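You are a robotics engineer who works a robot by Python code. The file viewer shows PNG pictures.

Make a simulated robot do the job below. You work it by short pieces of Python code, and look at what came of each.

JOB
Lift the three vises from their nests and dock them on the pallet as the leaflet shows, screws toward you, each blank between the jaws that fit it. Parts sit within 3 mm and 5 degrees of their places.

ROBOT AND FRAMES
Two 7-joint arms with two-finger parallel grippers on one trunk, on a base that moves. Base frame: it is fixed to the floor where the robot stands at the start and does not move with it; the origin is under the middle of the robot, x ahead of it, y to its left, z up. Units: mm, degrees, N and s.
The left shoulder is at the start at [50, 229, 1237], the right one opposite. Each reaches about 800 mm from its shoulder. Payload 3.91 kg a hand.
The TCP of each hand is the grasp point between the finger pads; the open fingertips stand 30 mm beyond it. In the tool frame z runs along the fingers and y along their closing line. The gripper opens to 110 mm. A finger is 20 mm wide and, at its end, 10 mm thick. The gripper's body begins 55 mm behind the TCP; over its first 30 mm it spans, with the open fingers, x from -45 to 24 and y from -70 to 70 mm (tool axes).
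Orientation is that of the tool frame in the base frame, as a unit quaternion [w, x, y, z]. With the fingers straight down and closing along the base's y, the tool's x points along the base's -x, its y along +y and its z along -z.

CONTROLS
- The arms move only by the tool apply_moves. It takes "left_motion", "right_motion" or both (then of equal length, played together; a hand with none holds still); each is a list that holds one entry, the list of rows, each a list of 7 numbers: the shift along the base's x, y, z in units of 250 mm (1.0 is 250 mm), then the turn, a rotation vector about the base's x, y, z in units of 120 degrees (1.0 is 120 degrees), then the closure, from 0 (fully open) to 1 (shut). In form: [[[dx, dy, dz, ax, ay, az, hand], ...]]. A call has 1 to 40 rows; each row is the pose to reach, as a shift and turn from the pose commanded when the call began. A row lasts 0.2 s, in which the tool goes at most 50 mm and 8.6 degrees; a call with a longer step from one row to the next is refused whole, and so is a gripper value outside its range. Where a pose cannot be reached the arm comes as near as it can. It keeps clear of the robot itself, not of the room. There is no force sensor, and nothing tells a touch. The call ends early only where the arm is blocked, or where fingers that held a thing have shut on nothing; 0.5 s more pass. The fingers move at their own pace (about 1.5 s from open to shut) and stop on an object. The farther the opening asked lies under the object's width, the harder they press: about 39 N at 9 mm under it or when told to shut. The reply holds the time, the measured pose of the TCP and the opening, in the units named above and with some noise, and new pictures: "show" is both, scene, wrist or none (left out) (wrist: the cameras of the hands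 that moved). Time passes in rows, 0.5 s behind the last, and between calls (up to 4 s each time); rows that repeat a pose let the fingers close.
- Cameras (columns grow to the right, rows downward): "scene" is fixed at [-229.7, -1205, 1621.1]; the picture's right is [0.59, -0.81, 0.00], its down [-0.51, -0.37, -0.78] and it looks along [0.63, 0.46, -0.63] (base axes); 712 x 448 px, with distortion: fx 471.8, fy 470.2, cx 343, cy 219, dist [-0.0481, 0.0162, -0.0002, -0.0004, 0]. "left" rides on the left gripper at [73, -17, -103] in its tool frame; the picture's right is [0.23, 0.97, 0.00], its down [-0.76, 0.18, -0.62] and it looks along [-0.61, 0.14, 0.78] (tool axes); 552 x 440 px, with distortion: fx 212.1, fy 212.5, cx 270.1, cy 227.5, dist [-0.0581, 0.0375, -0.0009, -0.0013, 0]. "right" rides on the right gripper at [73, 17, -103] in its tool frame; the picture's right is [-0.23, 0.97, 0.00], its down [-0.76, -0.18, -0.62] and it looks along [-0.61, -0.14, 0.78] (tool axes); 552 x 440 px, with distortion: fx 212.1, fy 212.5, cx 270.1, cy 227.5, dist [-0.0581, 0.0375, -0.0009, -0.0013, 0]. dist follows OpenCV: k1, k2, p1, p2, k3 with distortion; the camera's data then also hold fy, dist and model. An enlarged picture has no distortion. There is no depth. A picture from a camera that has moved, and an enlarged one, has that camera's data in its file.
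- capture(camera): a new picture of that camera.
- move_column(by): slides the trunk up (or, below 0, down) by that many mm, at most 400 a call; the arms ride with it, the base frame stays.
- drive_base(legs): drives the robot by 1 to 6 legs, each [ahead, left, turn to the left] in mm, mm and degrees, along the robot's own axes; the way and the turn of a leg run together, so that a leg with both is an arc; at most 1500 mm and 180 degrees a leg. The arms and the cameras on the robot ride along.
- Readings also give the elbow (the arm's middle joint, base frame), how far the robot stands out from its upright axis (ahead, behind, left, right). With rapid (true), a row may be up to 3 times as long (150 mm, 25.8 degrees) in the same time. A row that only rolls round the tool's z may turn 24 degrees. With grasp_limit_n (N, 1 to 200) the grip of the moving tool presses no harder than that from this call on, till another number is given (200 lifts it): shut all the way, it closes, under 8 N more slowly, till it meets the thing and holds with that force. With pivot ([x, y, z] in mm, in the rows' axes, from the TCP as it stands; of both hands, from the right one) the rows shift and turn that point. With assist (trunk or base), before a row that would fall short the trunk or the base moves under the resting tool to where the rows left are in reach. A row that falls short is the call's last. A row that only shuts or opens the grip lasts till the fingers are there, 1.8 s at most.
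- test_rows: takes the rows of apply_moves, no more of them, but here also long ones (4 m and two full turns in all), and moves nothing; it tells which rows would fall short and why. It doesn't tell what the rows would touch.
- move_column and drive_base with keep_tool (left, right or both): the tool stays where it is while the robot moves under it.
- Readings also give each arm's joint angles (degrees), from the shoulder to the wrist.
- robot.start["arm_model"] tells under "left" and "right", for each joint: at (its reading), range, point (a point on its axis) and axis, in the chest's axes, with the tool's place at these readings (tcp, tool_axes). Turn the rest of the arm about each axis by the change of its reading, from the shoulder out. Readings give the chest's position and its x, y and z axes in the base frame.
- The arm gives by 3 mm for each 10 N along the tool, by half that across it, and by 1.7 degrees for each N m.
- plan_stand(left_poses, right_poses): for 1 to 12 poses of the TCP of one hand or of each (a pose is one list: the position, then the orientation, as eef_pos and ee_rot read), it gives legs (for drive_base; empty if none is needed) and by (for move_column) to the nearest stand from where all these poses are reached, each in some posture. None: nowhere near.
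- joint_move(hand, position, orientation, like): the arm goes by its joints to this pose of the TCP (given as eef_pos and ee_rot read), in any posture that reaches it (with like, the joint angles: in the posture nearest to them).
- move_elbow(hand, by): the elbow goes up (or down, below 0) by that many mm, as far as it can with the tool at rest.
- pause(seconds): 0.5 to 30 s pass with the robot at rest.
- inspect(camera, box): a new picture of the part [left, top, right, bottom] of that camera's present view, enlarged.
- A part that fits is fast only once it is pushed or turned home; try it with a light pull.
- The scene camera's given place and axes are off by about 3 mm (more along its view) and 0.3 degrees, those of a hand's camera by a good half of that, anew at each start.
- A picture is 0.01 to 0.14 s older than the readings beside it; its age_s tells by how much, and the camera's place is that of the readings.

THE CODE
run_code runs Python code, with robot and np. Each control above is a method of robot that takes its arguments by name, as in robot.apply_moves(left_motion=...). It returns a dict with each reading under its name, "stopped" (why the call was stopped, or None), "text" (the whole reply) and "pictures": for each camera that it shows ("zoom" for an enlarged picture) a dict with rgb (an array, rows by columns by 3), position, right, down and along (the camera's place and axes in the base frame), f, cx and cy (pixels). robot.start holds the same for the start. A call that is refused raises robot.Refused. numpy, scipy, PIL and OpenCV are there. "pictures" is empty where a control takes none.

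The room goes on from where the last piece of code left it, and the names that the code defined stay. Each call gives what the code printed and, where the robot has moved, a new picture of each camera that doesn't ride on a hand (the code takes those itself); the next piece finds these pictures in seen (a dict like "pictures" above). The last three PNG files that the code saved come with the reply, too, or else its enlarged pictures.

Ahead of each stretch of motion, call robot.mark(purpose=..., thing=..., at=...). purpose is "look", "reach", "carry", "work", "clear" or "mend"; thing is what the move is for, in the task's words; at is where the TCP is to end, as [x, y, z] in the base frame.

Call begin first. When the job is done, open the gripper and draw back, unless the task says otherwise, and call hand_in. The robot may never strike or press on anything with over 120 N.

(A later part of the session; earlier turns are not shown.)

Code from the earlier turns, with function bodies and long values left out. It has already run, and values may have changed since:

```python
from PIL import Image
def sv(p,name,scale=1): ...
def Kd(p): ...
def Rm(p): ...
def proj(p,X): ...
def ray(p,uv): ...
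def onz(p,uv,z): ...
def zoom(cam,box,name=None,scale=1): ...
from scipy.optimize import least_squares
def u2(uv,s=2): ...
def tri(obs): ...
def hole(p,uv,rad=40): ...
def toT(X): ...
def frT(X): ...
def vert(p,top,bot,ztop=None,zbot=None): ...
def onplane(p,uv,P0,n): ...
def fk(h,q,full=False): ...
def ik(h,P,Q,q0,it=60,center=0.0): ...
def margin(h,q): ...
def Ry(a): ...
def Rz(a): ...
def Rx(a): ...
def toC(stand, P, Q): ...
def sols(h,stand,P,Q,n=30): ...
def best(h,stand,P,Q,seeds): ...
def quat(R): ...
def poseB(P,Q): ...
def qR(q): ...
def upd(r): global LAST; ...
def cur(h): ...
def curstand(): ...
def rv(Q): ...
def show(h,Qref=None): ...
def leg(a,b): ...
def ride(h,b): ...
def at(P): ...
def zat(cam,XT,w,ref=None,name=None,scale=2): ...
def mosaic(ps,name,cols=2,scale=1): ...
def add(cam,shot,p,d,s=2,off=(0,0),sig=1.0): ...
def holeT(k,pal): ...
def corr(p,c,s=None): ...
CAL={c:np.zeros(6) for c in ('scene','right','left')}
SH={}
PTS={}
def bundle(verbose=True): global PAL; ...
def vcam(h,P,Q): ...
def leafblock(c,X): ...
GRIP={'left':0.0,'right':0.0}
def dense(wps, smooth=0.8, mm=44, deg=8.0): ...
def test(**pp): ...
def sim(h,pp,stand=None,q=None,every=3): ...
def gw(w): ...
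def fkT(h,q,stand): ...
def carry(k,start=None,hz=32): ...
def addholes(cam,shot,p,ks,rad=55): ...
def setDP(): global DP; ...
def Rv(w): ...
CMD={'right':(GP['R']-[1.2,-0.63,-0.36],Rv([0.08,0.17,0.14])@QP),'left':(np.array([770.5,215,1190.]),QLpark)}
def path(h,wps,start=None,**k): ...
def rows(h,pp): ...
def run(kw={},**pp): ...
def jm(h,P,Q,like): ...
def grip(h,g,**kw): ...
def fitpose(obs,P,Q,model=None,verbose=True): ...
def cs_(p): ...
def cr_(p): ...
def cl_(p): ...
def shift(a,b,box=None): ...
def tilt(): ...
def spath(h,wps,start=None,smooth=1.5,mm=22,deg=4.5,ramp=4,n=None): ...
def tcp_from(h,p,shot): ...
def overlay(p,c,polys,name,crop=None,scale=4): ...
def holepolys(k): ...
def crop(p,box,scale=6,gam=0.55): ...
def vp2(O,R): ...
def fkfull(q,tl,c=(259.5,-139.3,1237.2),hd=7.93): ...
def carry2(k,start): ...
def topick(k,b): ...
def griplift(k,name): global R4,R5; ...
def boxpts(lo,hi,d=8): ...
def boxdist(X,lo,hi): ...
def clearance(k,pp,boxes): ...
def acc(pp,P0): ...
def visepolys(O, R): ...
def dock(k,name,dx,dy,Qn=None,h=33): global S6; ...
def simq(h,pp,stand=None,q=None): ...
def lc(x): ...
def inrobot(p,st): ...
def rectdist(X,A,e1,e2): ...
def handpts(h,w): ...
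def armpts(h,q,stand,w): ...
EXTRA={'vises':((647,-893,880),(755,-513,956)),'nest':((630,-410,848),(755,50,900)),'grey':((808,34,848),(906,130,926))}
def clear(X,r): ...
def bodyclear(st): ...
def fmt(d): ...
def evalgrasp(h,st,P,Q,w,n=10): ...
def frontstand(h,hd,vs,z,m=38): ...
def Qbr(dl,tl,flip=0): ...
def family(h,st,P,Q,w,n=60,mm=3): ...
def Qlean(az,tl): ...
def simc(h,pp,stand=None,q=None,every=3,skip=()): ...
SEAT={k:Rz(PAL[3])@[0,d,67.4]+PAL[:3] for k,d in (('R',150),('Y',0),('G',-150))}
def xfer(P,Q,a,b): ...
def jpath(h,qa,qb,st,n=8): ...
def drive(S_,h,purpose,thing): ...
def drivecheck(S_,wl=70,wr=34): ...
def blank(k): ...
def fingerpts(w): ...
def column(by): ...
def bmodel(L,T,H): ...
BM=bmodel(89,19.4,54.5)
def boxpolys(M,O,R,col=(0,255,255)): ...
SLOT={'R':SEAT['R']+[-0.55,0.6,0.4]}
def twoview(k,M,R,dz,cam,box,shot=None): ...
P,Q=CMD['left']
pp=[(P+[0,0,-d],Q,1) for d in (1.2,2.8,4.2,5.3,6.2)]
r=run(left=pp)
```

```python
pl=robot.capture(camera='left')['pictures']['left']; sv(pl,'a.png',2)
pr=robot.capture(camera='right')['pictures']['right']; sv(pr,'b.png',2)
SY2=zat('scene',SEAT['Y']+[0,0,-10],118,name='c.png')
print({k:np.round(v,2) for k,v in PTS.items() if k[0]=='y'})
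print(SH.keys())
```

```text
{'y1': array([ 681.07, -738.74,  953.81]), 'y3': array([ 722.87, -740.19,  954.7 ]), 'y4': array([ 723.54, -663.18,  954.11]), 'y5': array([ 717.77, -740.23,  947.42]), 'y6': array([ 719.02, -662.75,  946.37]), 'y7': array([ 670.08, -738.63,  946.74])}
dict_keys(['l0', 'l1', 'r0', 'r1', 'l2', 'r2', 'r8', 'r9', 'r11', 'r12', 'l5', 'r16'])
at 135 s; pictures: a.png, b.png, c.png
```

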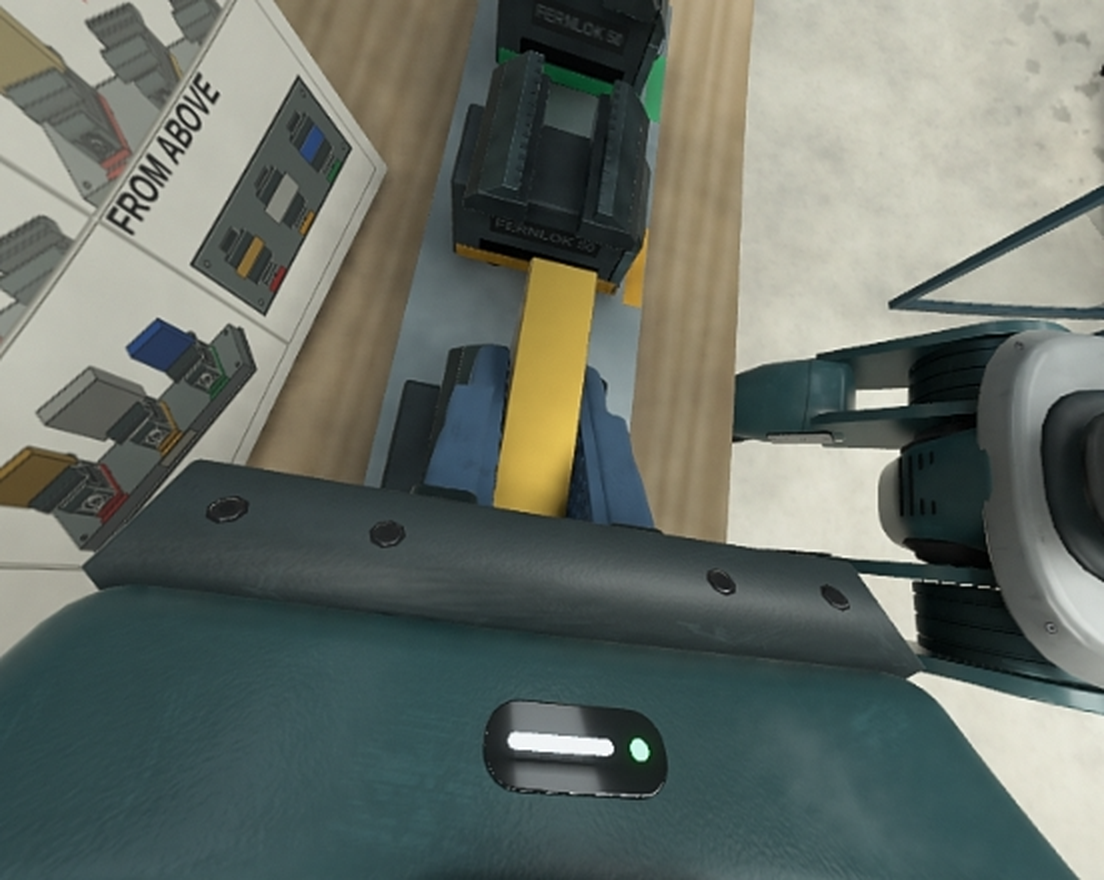

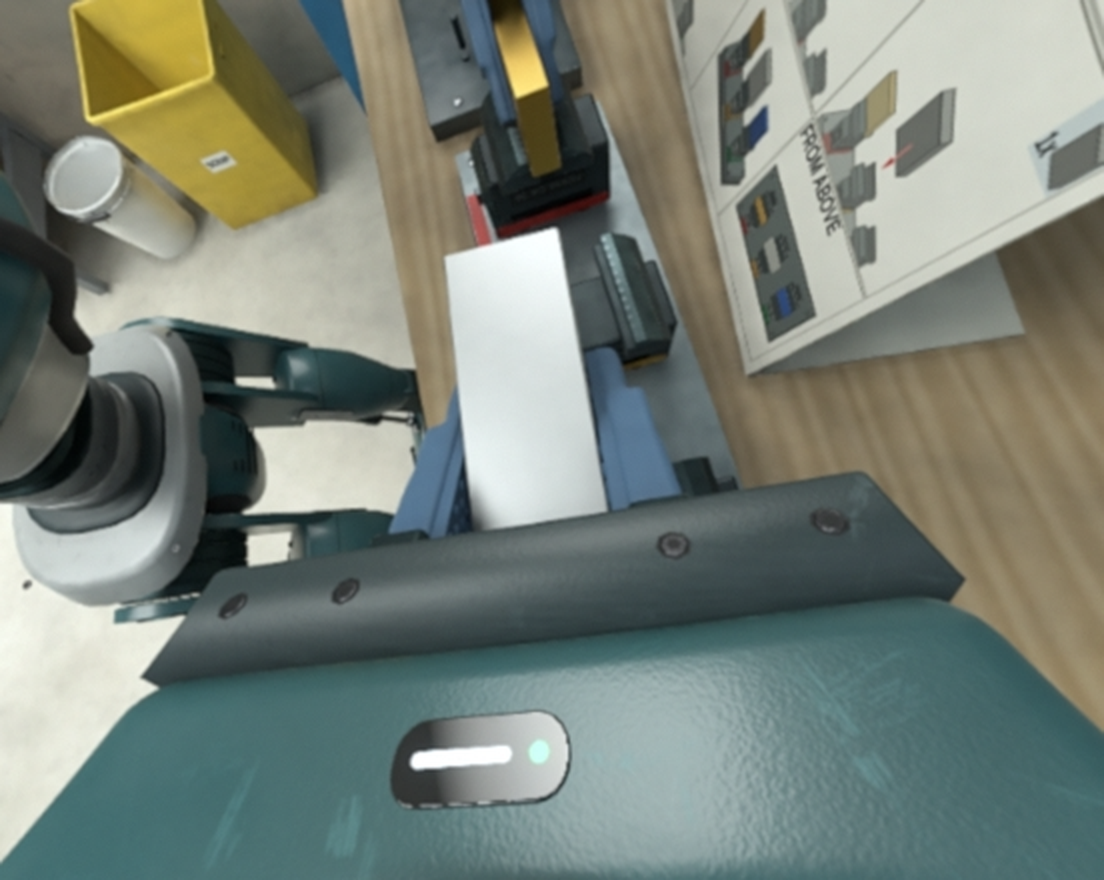

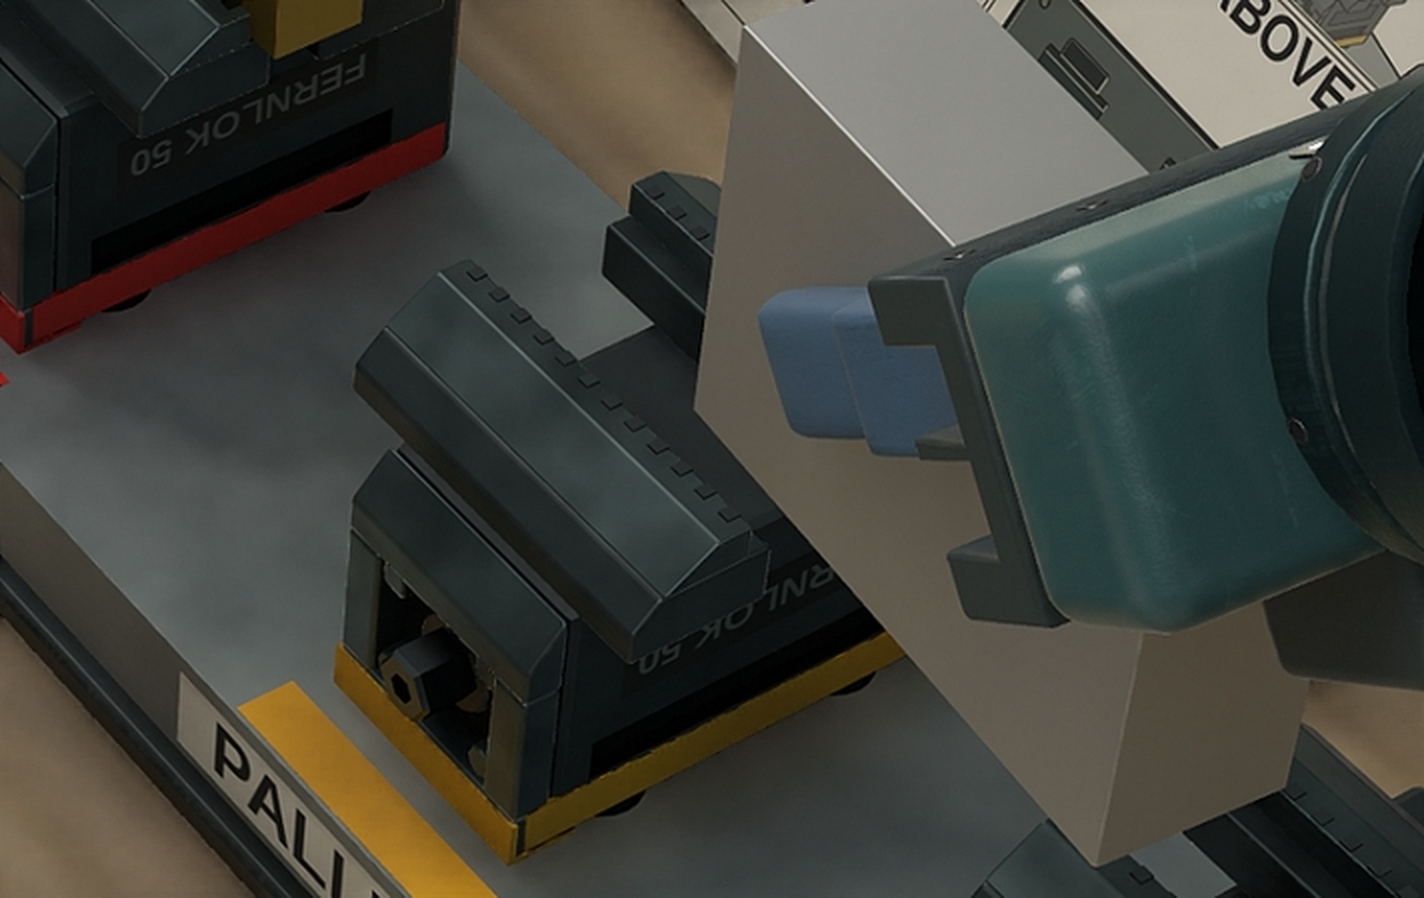

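```python
LY=zoom('left',[215,15,345,119]); Image.fromarray(crop(LY,(0,0,552,440),3,0.55)).save('a.png')
RY=zoom('right',[260,105,360,185]); Image.fromarray(crop(RY,(0,0,552,440),2,0.6)).save('b.png')
print(LY['rgb'].shape,toT(cl_(LY)['position']),toT(cr_(RY)['position']))
```

```text
(443, 552, 3) [ 721.4  -516.47 1109.21] [ 679.57 -845.45 1190.4 ]
at 135 s; pictures: a.png, b.png
```

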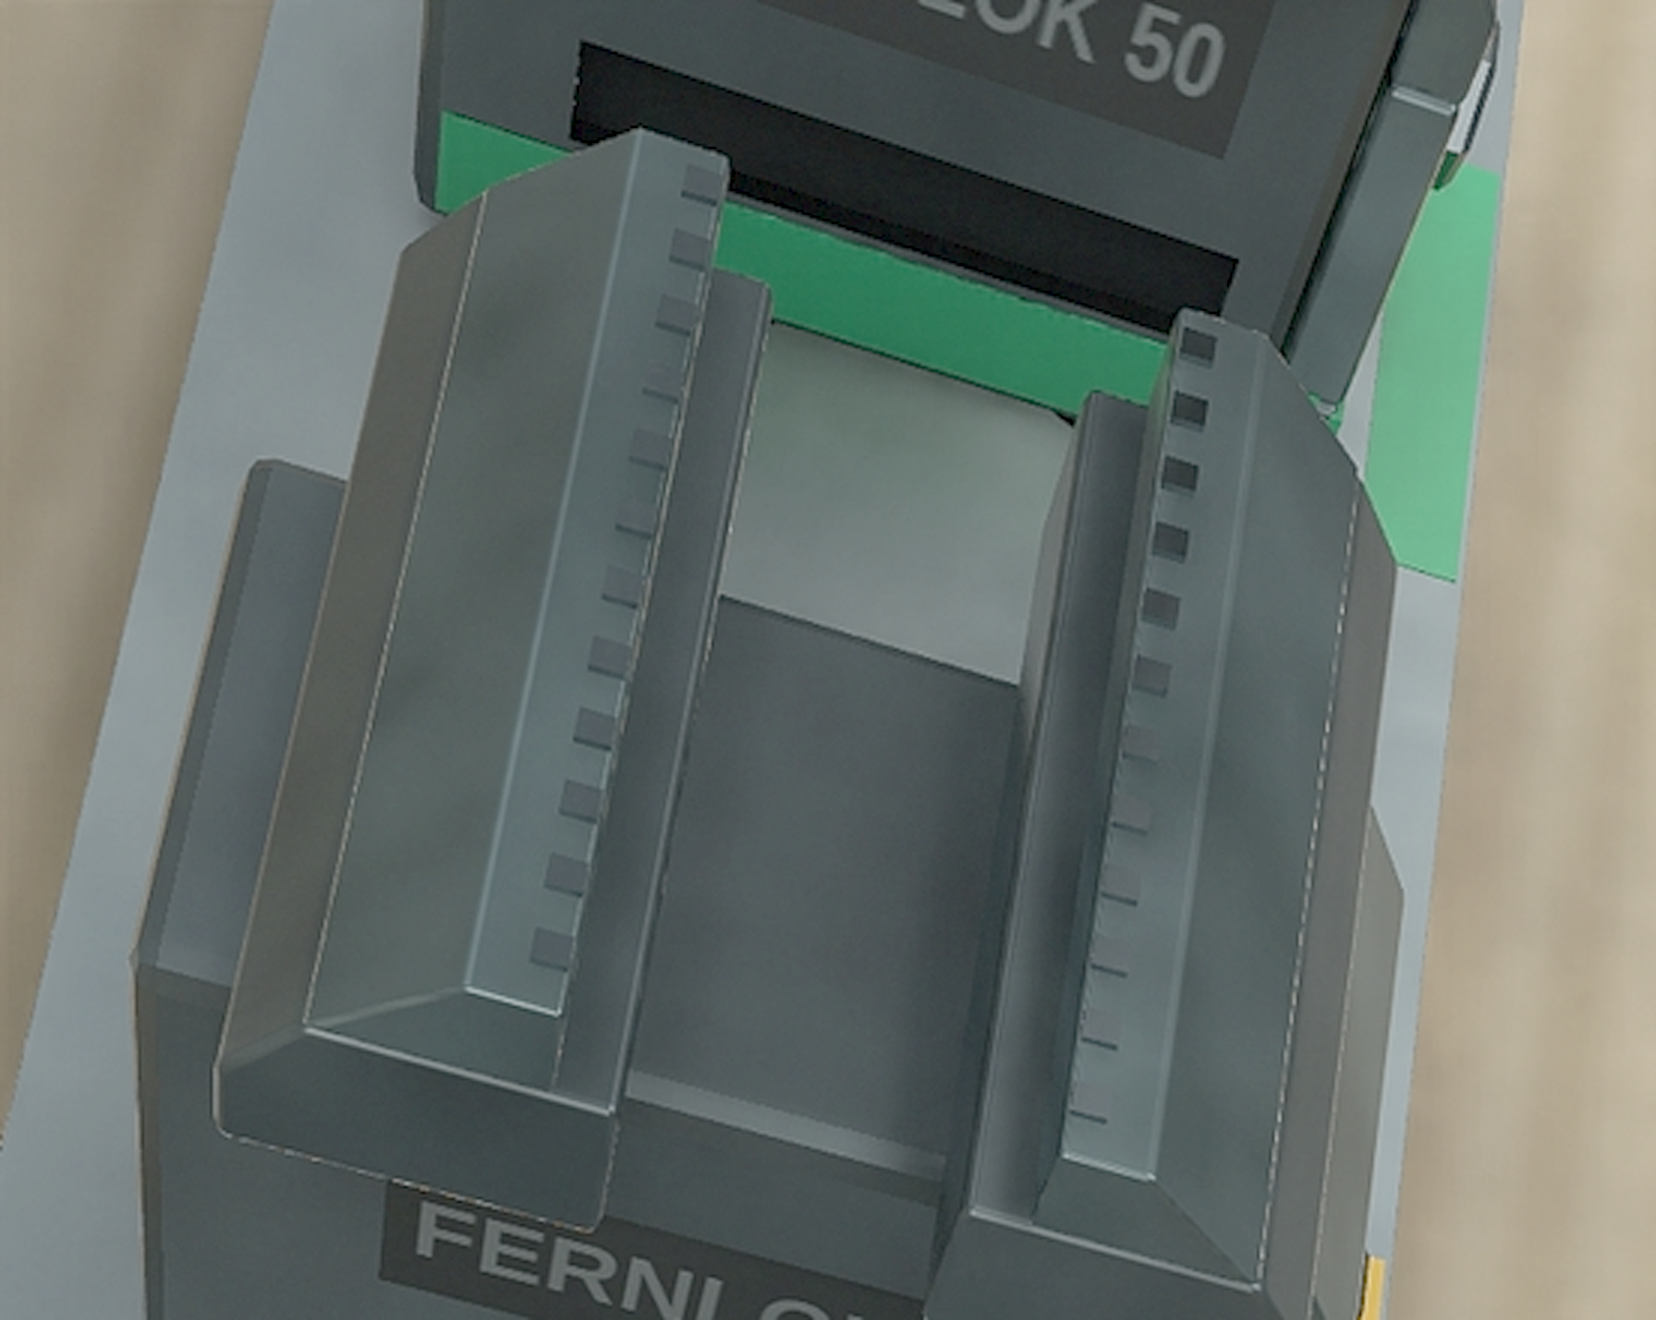

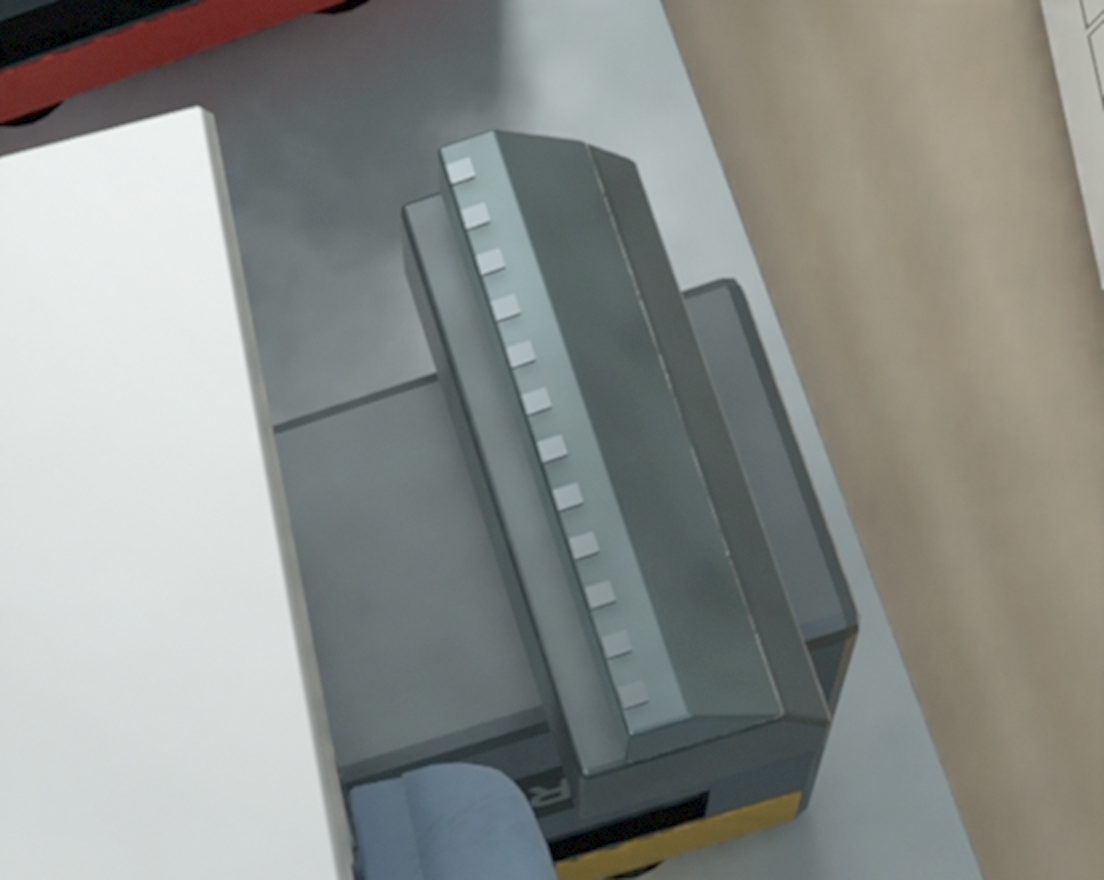

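```python
add('left','l17',LY,{'ya':(729,154),'yb':(562,1016),'yc':(1180,309),'yd':(1063,1155),'ye':(772,287),'yf':(616,1112),'yg':(641,127),'yh':(467,989),'yi':(1260,333),'yj':(1155,1178)},3)
add('right','r17',RY,{'yb':(440,148),'ya':(627,735),'ye':(582,776),'yf':(402,206),'yh':(496,130),'yg':(691,716)},2)
add('scene',None,SY2,{'yd':(472,260),'yc':(751,530),'yj':(440,272),'yi':(718,545),'yb':(632,183),'yh':(664,171),'yf':(607,227)},2)
bundle(False)
for k in 'abcdefghij': print(k,PTS['y'+k].round(2))
print(SH['l17'],SH['r17'])
print('centre',np.mean([PTS['y'+k] for k in 'abcd'],0),np.mean([PTS['y'+k] for k in 'ghij'],0))
print({k:np.round(v,2) for k,v in PTS.items() if k[0] in 'r'})
```

```text
rms 0.479673501528469 PAL [ 704.1  -702.82  880.27   -0.06    0.72] +- [0.3  0.29 0.38 0.04 0.8 ]
{'scene': array([-0.37,  2.94, -4.45,  0.03, -0.27,  0.05]), 'right': array([ 1.24, -0.44,  1.76, -0.14,  0.1 ,  0.23]), 'left': array([ 0.52,  0.72,  2.42,  0.1 , -0.03, -0.07])}
a [ 722.76 -740.38  954.27]
b [ 723.62 -663.51  954.27]
c [ 687.41 -739.9   953.97]
d [ 687.85 -663.49  954.12]
e [ 717.95 -740.07  946.63]
f [ 718.7  -663.82  946.95]
g [ 729.62 -740.42  954.14]
h [ 730.25 -663.72  954.18]
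i [ 680.9  -739.8   954.12]
j [ 681.16 -663.25  954.52]
[-0.39  0.12 -0.18  0.04  0.01 -0.14] [ 0.46  0.31  0.43  0.06 -0.07  0.03]
centre [ 705.41 -701.82  954.16] [ 705.48 -701.8   954.24]
{'r1': array([ 686.73, -589.97,  954.99]), 'r2': array([ 692.87, -591.11,  955.78]), 'r3': array([ 697.93, -590.75,  948.39]), 'r4': array([ 709.74, -590.54,  948.42]), 'r5': array([ 714.16, -591.67,  950.14]), 'r6': array([ 675.17, -590.98,  948.51])}
at 135 s; pictures: none, as the robot has not moved
```

```python
RG=zoom('right',[205,85,305,165]); Image.fromarray(crop(RG,(0,0,552,440),2,1.5)).save('a.png')
GM=bmodel(103,34,77)
x=fitpose([(cs_(SY2),{'flt':(745,28),'flb':(695,408),'nlb':(1097,866),'nrb':(1287,788)},2),(corr(pr,CAL['right'],SH['r17']),{'flt':(446,257),'frt':(558,228)},2)],np.array([665,-810,1012.]),Rz(84),GM)
Pm,Qm=cur('right'); print(Pm,rv(Qm@Qlean(84,50).T),CMD['right'][0],rv(CMD['right'][1]@Qlean(84,50).T))
print(EXTRA)
```

```text
pose [ 666.89 -808.96 1011.82    0.3     0.07   -0.02] rms 0.8340587821001549
[ 664.64 -811.73 1071.8 ] [ 0.1  -0.21  0.01] [ 665.27 -810.27 1071.67] [-0.   -0.   -0.08]
{'vises': ((647, -893, 880), (755, -513, 956)), 'nest': ((630, -410, 848), (755, 50, 900))}
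at 135 s; pictures: a.png
```

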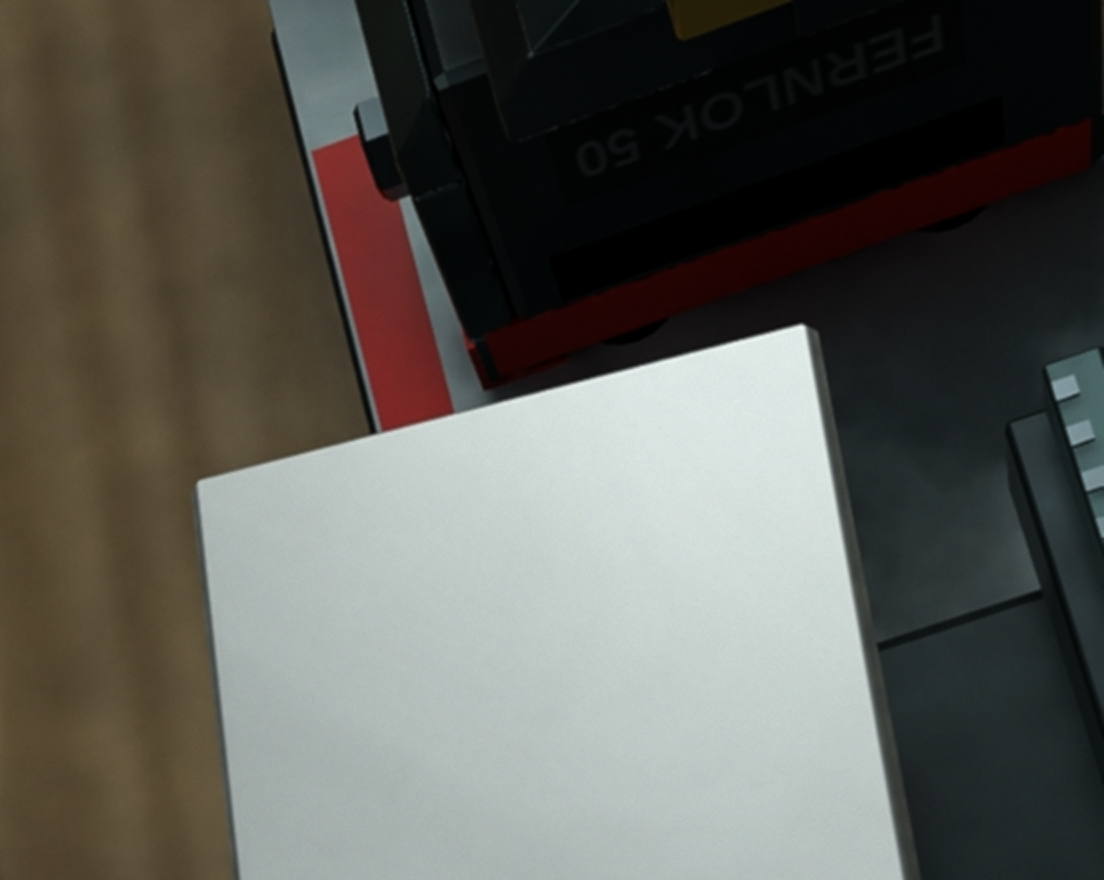

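```python
SLOT['Y']=np.array([705.42,-701.8,946.9]); SLOT['R']=np.array([704.2,-552.1,948.2])
EXTRA['brass']=((693,-597,948),(715,-508,1008))
P,Q=CMD['left']; g=gw(52)
GRIPsave=GRIP['left']; GRIP['left']=g
ppL=spath('left',[(P+[0,14,30],Q),(P+[0,48,88],Q)],mm=30,ramp=2); GRIP['left']=GRIPsave
simc('left',ppL,every=2)
Pr,Qr=CMD['right']; QY=Rz(5.62)@Rv([-0.3,-0.07,0])@Qr; PYh=np.array([703.8,-703.1,1017.5])
ppR=spath('right',[(PYh+[-3,-8,40],QY),(PYh+[0,0,18],QY),(PYh,QY)],smooth=1.0,mm=22,ramp=4)
simc('right',ppR,every=1); test(right=ppR); test(left=ppL)
```

```text
0 [ 704. -546.  995.] [ 79.  56. -80. 113. -63.  53. -44.] m 31 e 0.0 elb [ 523. -161. 1098.] {'vises': 12, 'brass': 14}
2 [ 704. -526. 1033.] [ 83.  59. -77. 112. -58.  58. -44.] m 32 e 0.0 elb [ 513. -152. 1112.] {'vises': 50, 'brass': 15}
4 [ 704. -505. 1071.] [ 86.  61. -74. 111. -54.  64. -44.] m 33 e 0.0 elb [ 503. -145. 1125.] {'brass': 39}
5 [ 704. -501. 1077.] [ 87.  62. -73. 110. -53.  65. -44.] m 34 e 0.0 elb [ 502. -144. 1126.] {'brass': 44}
min {'table': 117, 'vises': 12, 'nest': 115, 'brass': 14}
0 [ 666. -808. 1071.] [ 146.   63. -144.  119.  -25.   47.  -65.] m 3 e 0.0 elb [  417. -1134.  1248.] {}
1 [ 669. -800. 1070.] [ 145.   61. -143.  118.  -24.   46.  -66.] m 4 e 0.0 elb [  425. -1129.  1252.] {}
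2 [ 674. -787. 1068.] [ 142.   58. -141.  118.  -23.   44.  -66.] m 6 e 0.0 elb [  437. -1121.  1258.] {}
3 [ 679. -771. 1066.] [ 139.   55. -139.  116.  -21.   43.  -67.] m 8 e 0.0 elb [  453. -1111.  1263.] {}
4 [ 686. -754. 1063.] [ 137.   51. -137.  115.  -20.   41.  -68.] m 10 e 0.0 elb [  469. -1099.  1268.] {}
5 [ 692. -737. 1060.] [ 134.   48. -135.  114.  -19.   40.  -69.] m 12 e 0.0 elb [  485. -1087.  1270.] {}
6 [ 697. -721. 1054.] [ 131.   45. -134.  112.  -18.   38.  -69.] m 13 e 0.0 elb [  500. -1075.  1271.] {}
7 [ 701. -710. 1041.] [ 129.   43. -133.  111.  -18.   36.  -70.] m 14 e 0.0 elb [  513. -1067.  1267.] {'vises': 58}
8 [ 703. -705. 1028.] [ 126.   42. -132.  111.  -18.   35.  -71.] m 15 e 0.0 elb [  520. -1063.  1261.] {'vises': 45}
9 [ 704. -704. 1020.] [ 125.   42. -132.  111.  -18.   34.  -72.] m 15 e 0.0 elb [  524. -1062.  1257.] {'vises': 37}
10 [ 704. -703. 1017.] [ 125.   42. -132.  111.  -18.   34.  -72.] m 15 e 0.0 elb [  525. -1061.  1256.] {'vises': 34}
min {'vises': 34, 'brass': 77}
every row is in reach
every row is in reach
at 135 s; pictures: scene
```

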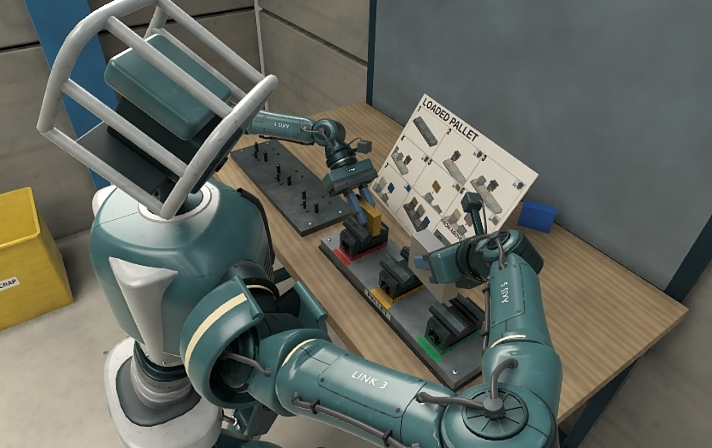

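```python
robot.mark(purpose='clear',thing='brass blank',at=at(ppL[-1][0]))
r=grip('left',gw(52)); r=run(left=ppL); print(r['stopped'],tilt())
if not r['stopped']:
    robot.mark(purpose='carry',thing='grey blank',at=at(PYh+[0,0,-11]))
    ppR=spath('right',[(PYh+[-3,-8,40],QY),(PYh+[0,0,18],QY),(PYh,QY)],smooth=1.0,mm=20,ramp=5)
    r=run(right=ppR); print(r['stopped'],tilt())
    s=zat('scene',SLOT['Y']+[0,0,20],130); overlay(s,cs_(s),boxpolys(GM,SLOT['Y']+[0,0,10.7],Rz(89.6)),'a.png',(150,0,560,448),3)
    pl=robot.capture(camera='left')['pictures']['left']; sv(pl,'c.png',2)
    p=zat('left',SLOT['Y']+[0,20,20],100); overlay(p,cl_(p),boxpolys(GM,SLOT['Y']+[0,0,10.7],Rz(89.6)),'b.png',None,3)
```

```text
left T [ 704.65 -549.58  988.3 ] ('roterr', array([-0.3 ,  0.45,  0.17])) w 52.0 q [ 78.7  55.8 -79.9 112.3 -63.1  52.3 -43.5] elbow [ 525. -165. 1094.] stand [ 277.57 -632.11   -1.09 1129.5 ] t 135.7
   off aim [ 1.12 -0.27 -0.41]
["left joints allow a turn about the tool's z of: [130.0, -260.0]"]
left T [ 702.11 -500.53 1074.9 ] ('roterr', array([-0.3 ,  0.45,  0.17])) w 52.0 q [ 85.8  61.5 -72.1 110.4 -53.6  65.2 -43.1] elbow [ 501. -145. 1123.] stand [ 277.6  -632.21   -1.09 1129.5 ] t 137.4
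   off aim [-1.42  0.78 -1.81]
["left joints allow a turn about the tool's z of: [130.0, -250.0]"]
None [ 0.52 -0.23]
right T [ 703.02 -703.81 1018.2 ] ('roterr', array([-0.01, -0.1 ,  0.18])) w 34.0 q [ 117.8   45.7 -122.8  110.8  -31.3   36.6  -61.5] elbow [  524. -1075.  1228.] stand [ 277.57 -632.11   -1.09 1129.9 ] t 140.3
   off aim [-0.78 -0.71  0.7 ]
["right joints allow a turn about the tool's z of: [260.0, -130.0]"]
None [ 0.48 -0.14]
at 140 s; pictures: scene, a.png, c.png, b.png
```

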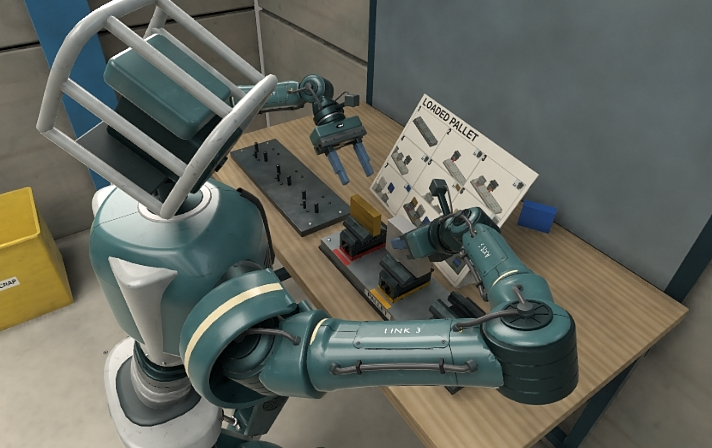

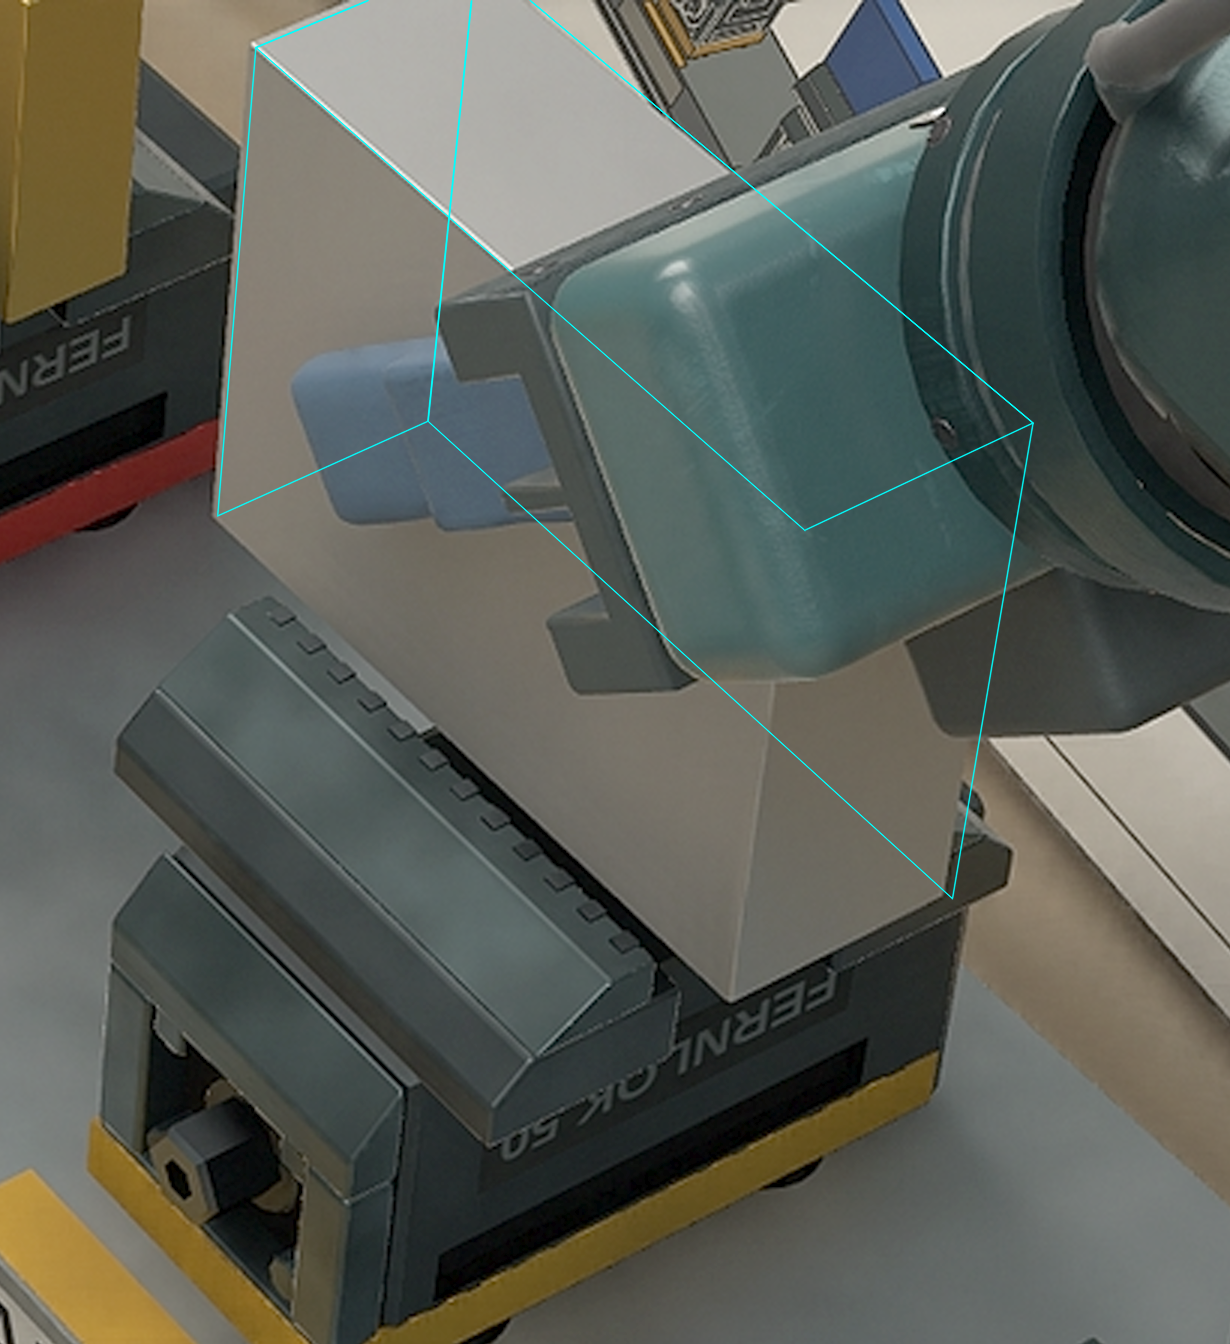

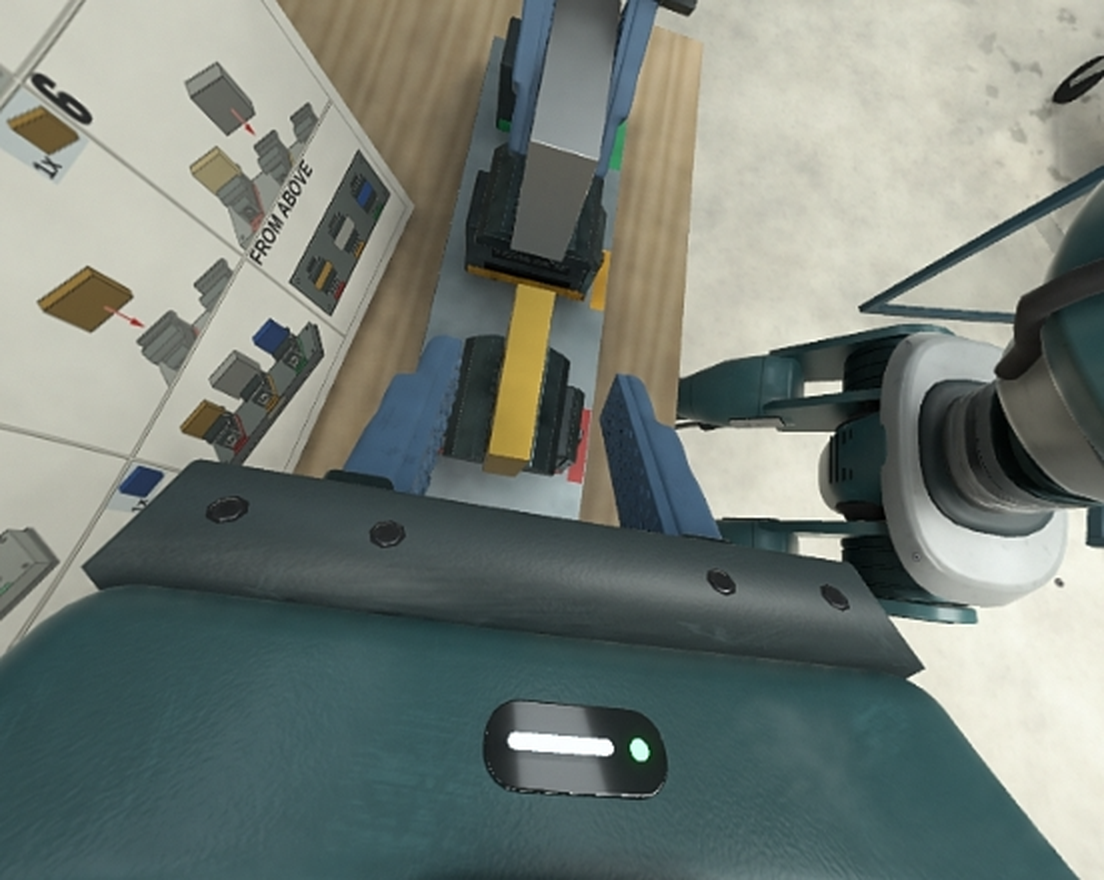

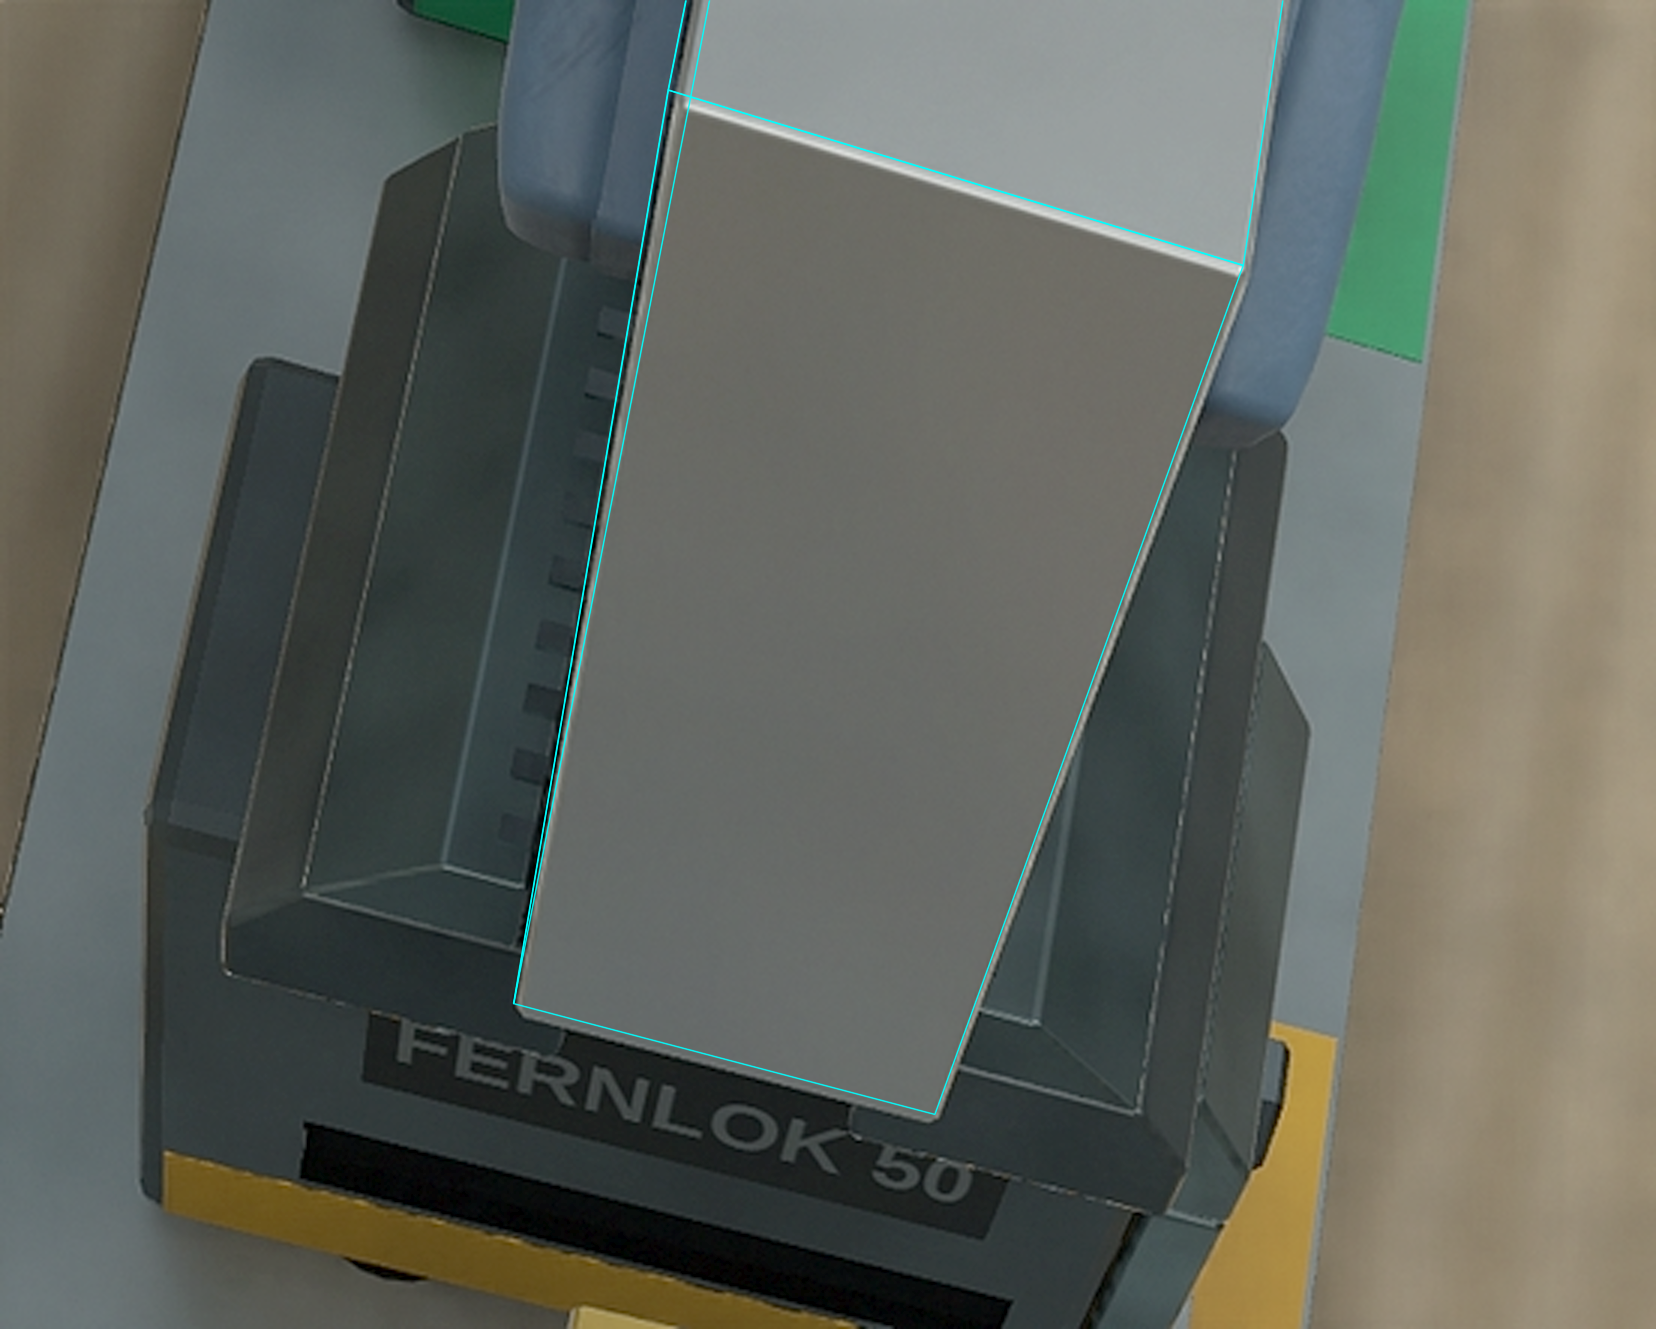

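```python
def camfix(c,d,s,off=(0,0)):
    # small rigid correction of one shot so that known points fit
    X=frT(np.array([PTS[k] for k in d])); uv=u2(np.array(list(d.values()),float)+off,s)
    r=least_squares(lambda x:np.r_[(proj(corr(c,np.zeros(6),x),X)-uv).ravel()/0.5,x/[.7,.7,.7,.1,.1,.1]],np.zeros(6)); print('fix',r.x.round(2),r.fun[:-6].round(1))
    return corr(c,np.zeros(6),r.x)
cL=camfix(cl_(p),{'yb':(524,888),'yh':(443,866),'yj':(1037,1024)},3)
x=fitpose([(cL,{'frb':(517,1012),'flb':(939,1122),'frt':(677,100),'flt':(1249,274)},3),(cs_(s),{'flt':(702,43),'flb':(664,517),'nlb':(1180,1004),'nrb':(1396,896)},3)],SLOT['Y'],Rz(89.6),GM)
print(x[:3]-SLOT['Y'])
q=zoom('right',[235,100,365,204]); Image.fromarray(crop(q,(0,0,552,440),3,0.6)).save('a.png'); print(toT(cr_(q)['position']),toT(cL['position']))
q2=zoom('right',[255,170,385,274]); Image.fromarray(crop(q2,(0,0,552,440),2,0.6)).save('b.png')
```

```text
fix [ 0.01  0.    0.11 -0.    0.01  0.01] [ 0.2  0.4 -0.4 -0.2  0.1 -0.2]
pose [ 705.06 -701.27  957.69    0.03   -0.02    0.1 ] rms 0.45696418542761663
[-0.36  0.53 10.79]
[ 720.21 -734.94 1136.66] [ 720.08 -467.23 1194.33]
at 140 s; pictures: a.png, b.png
```

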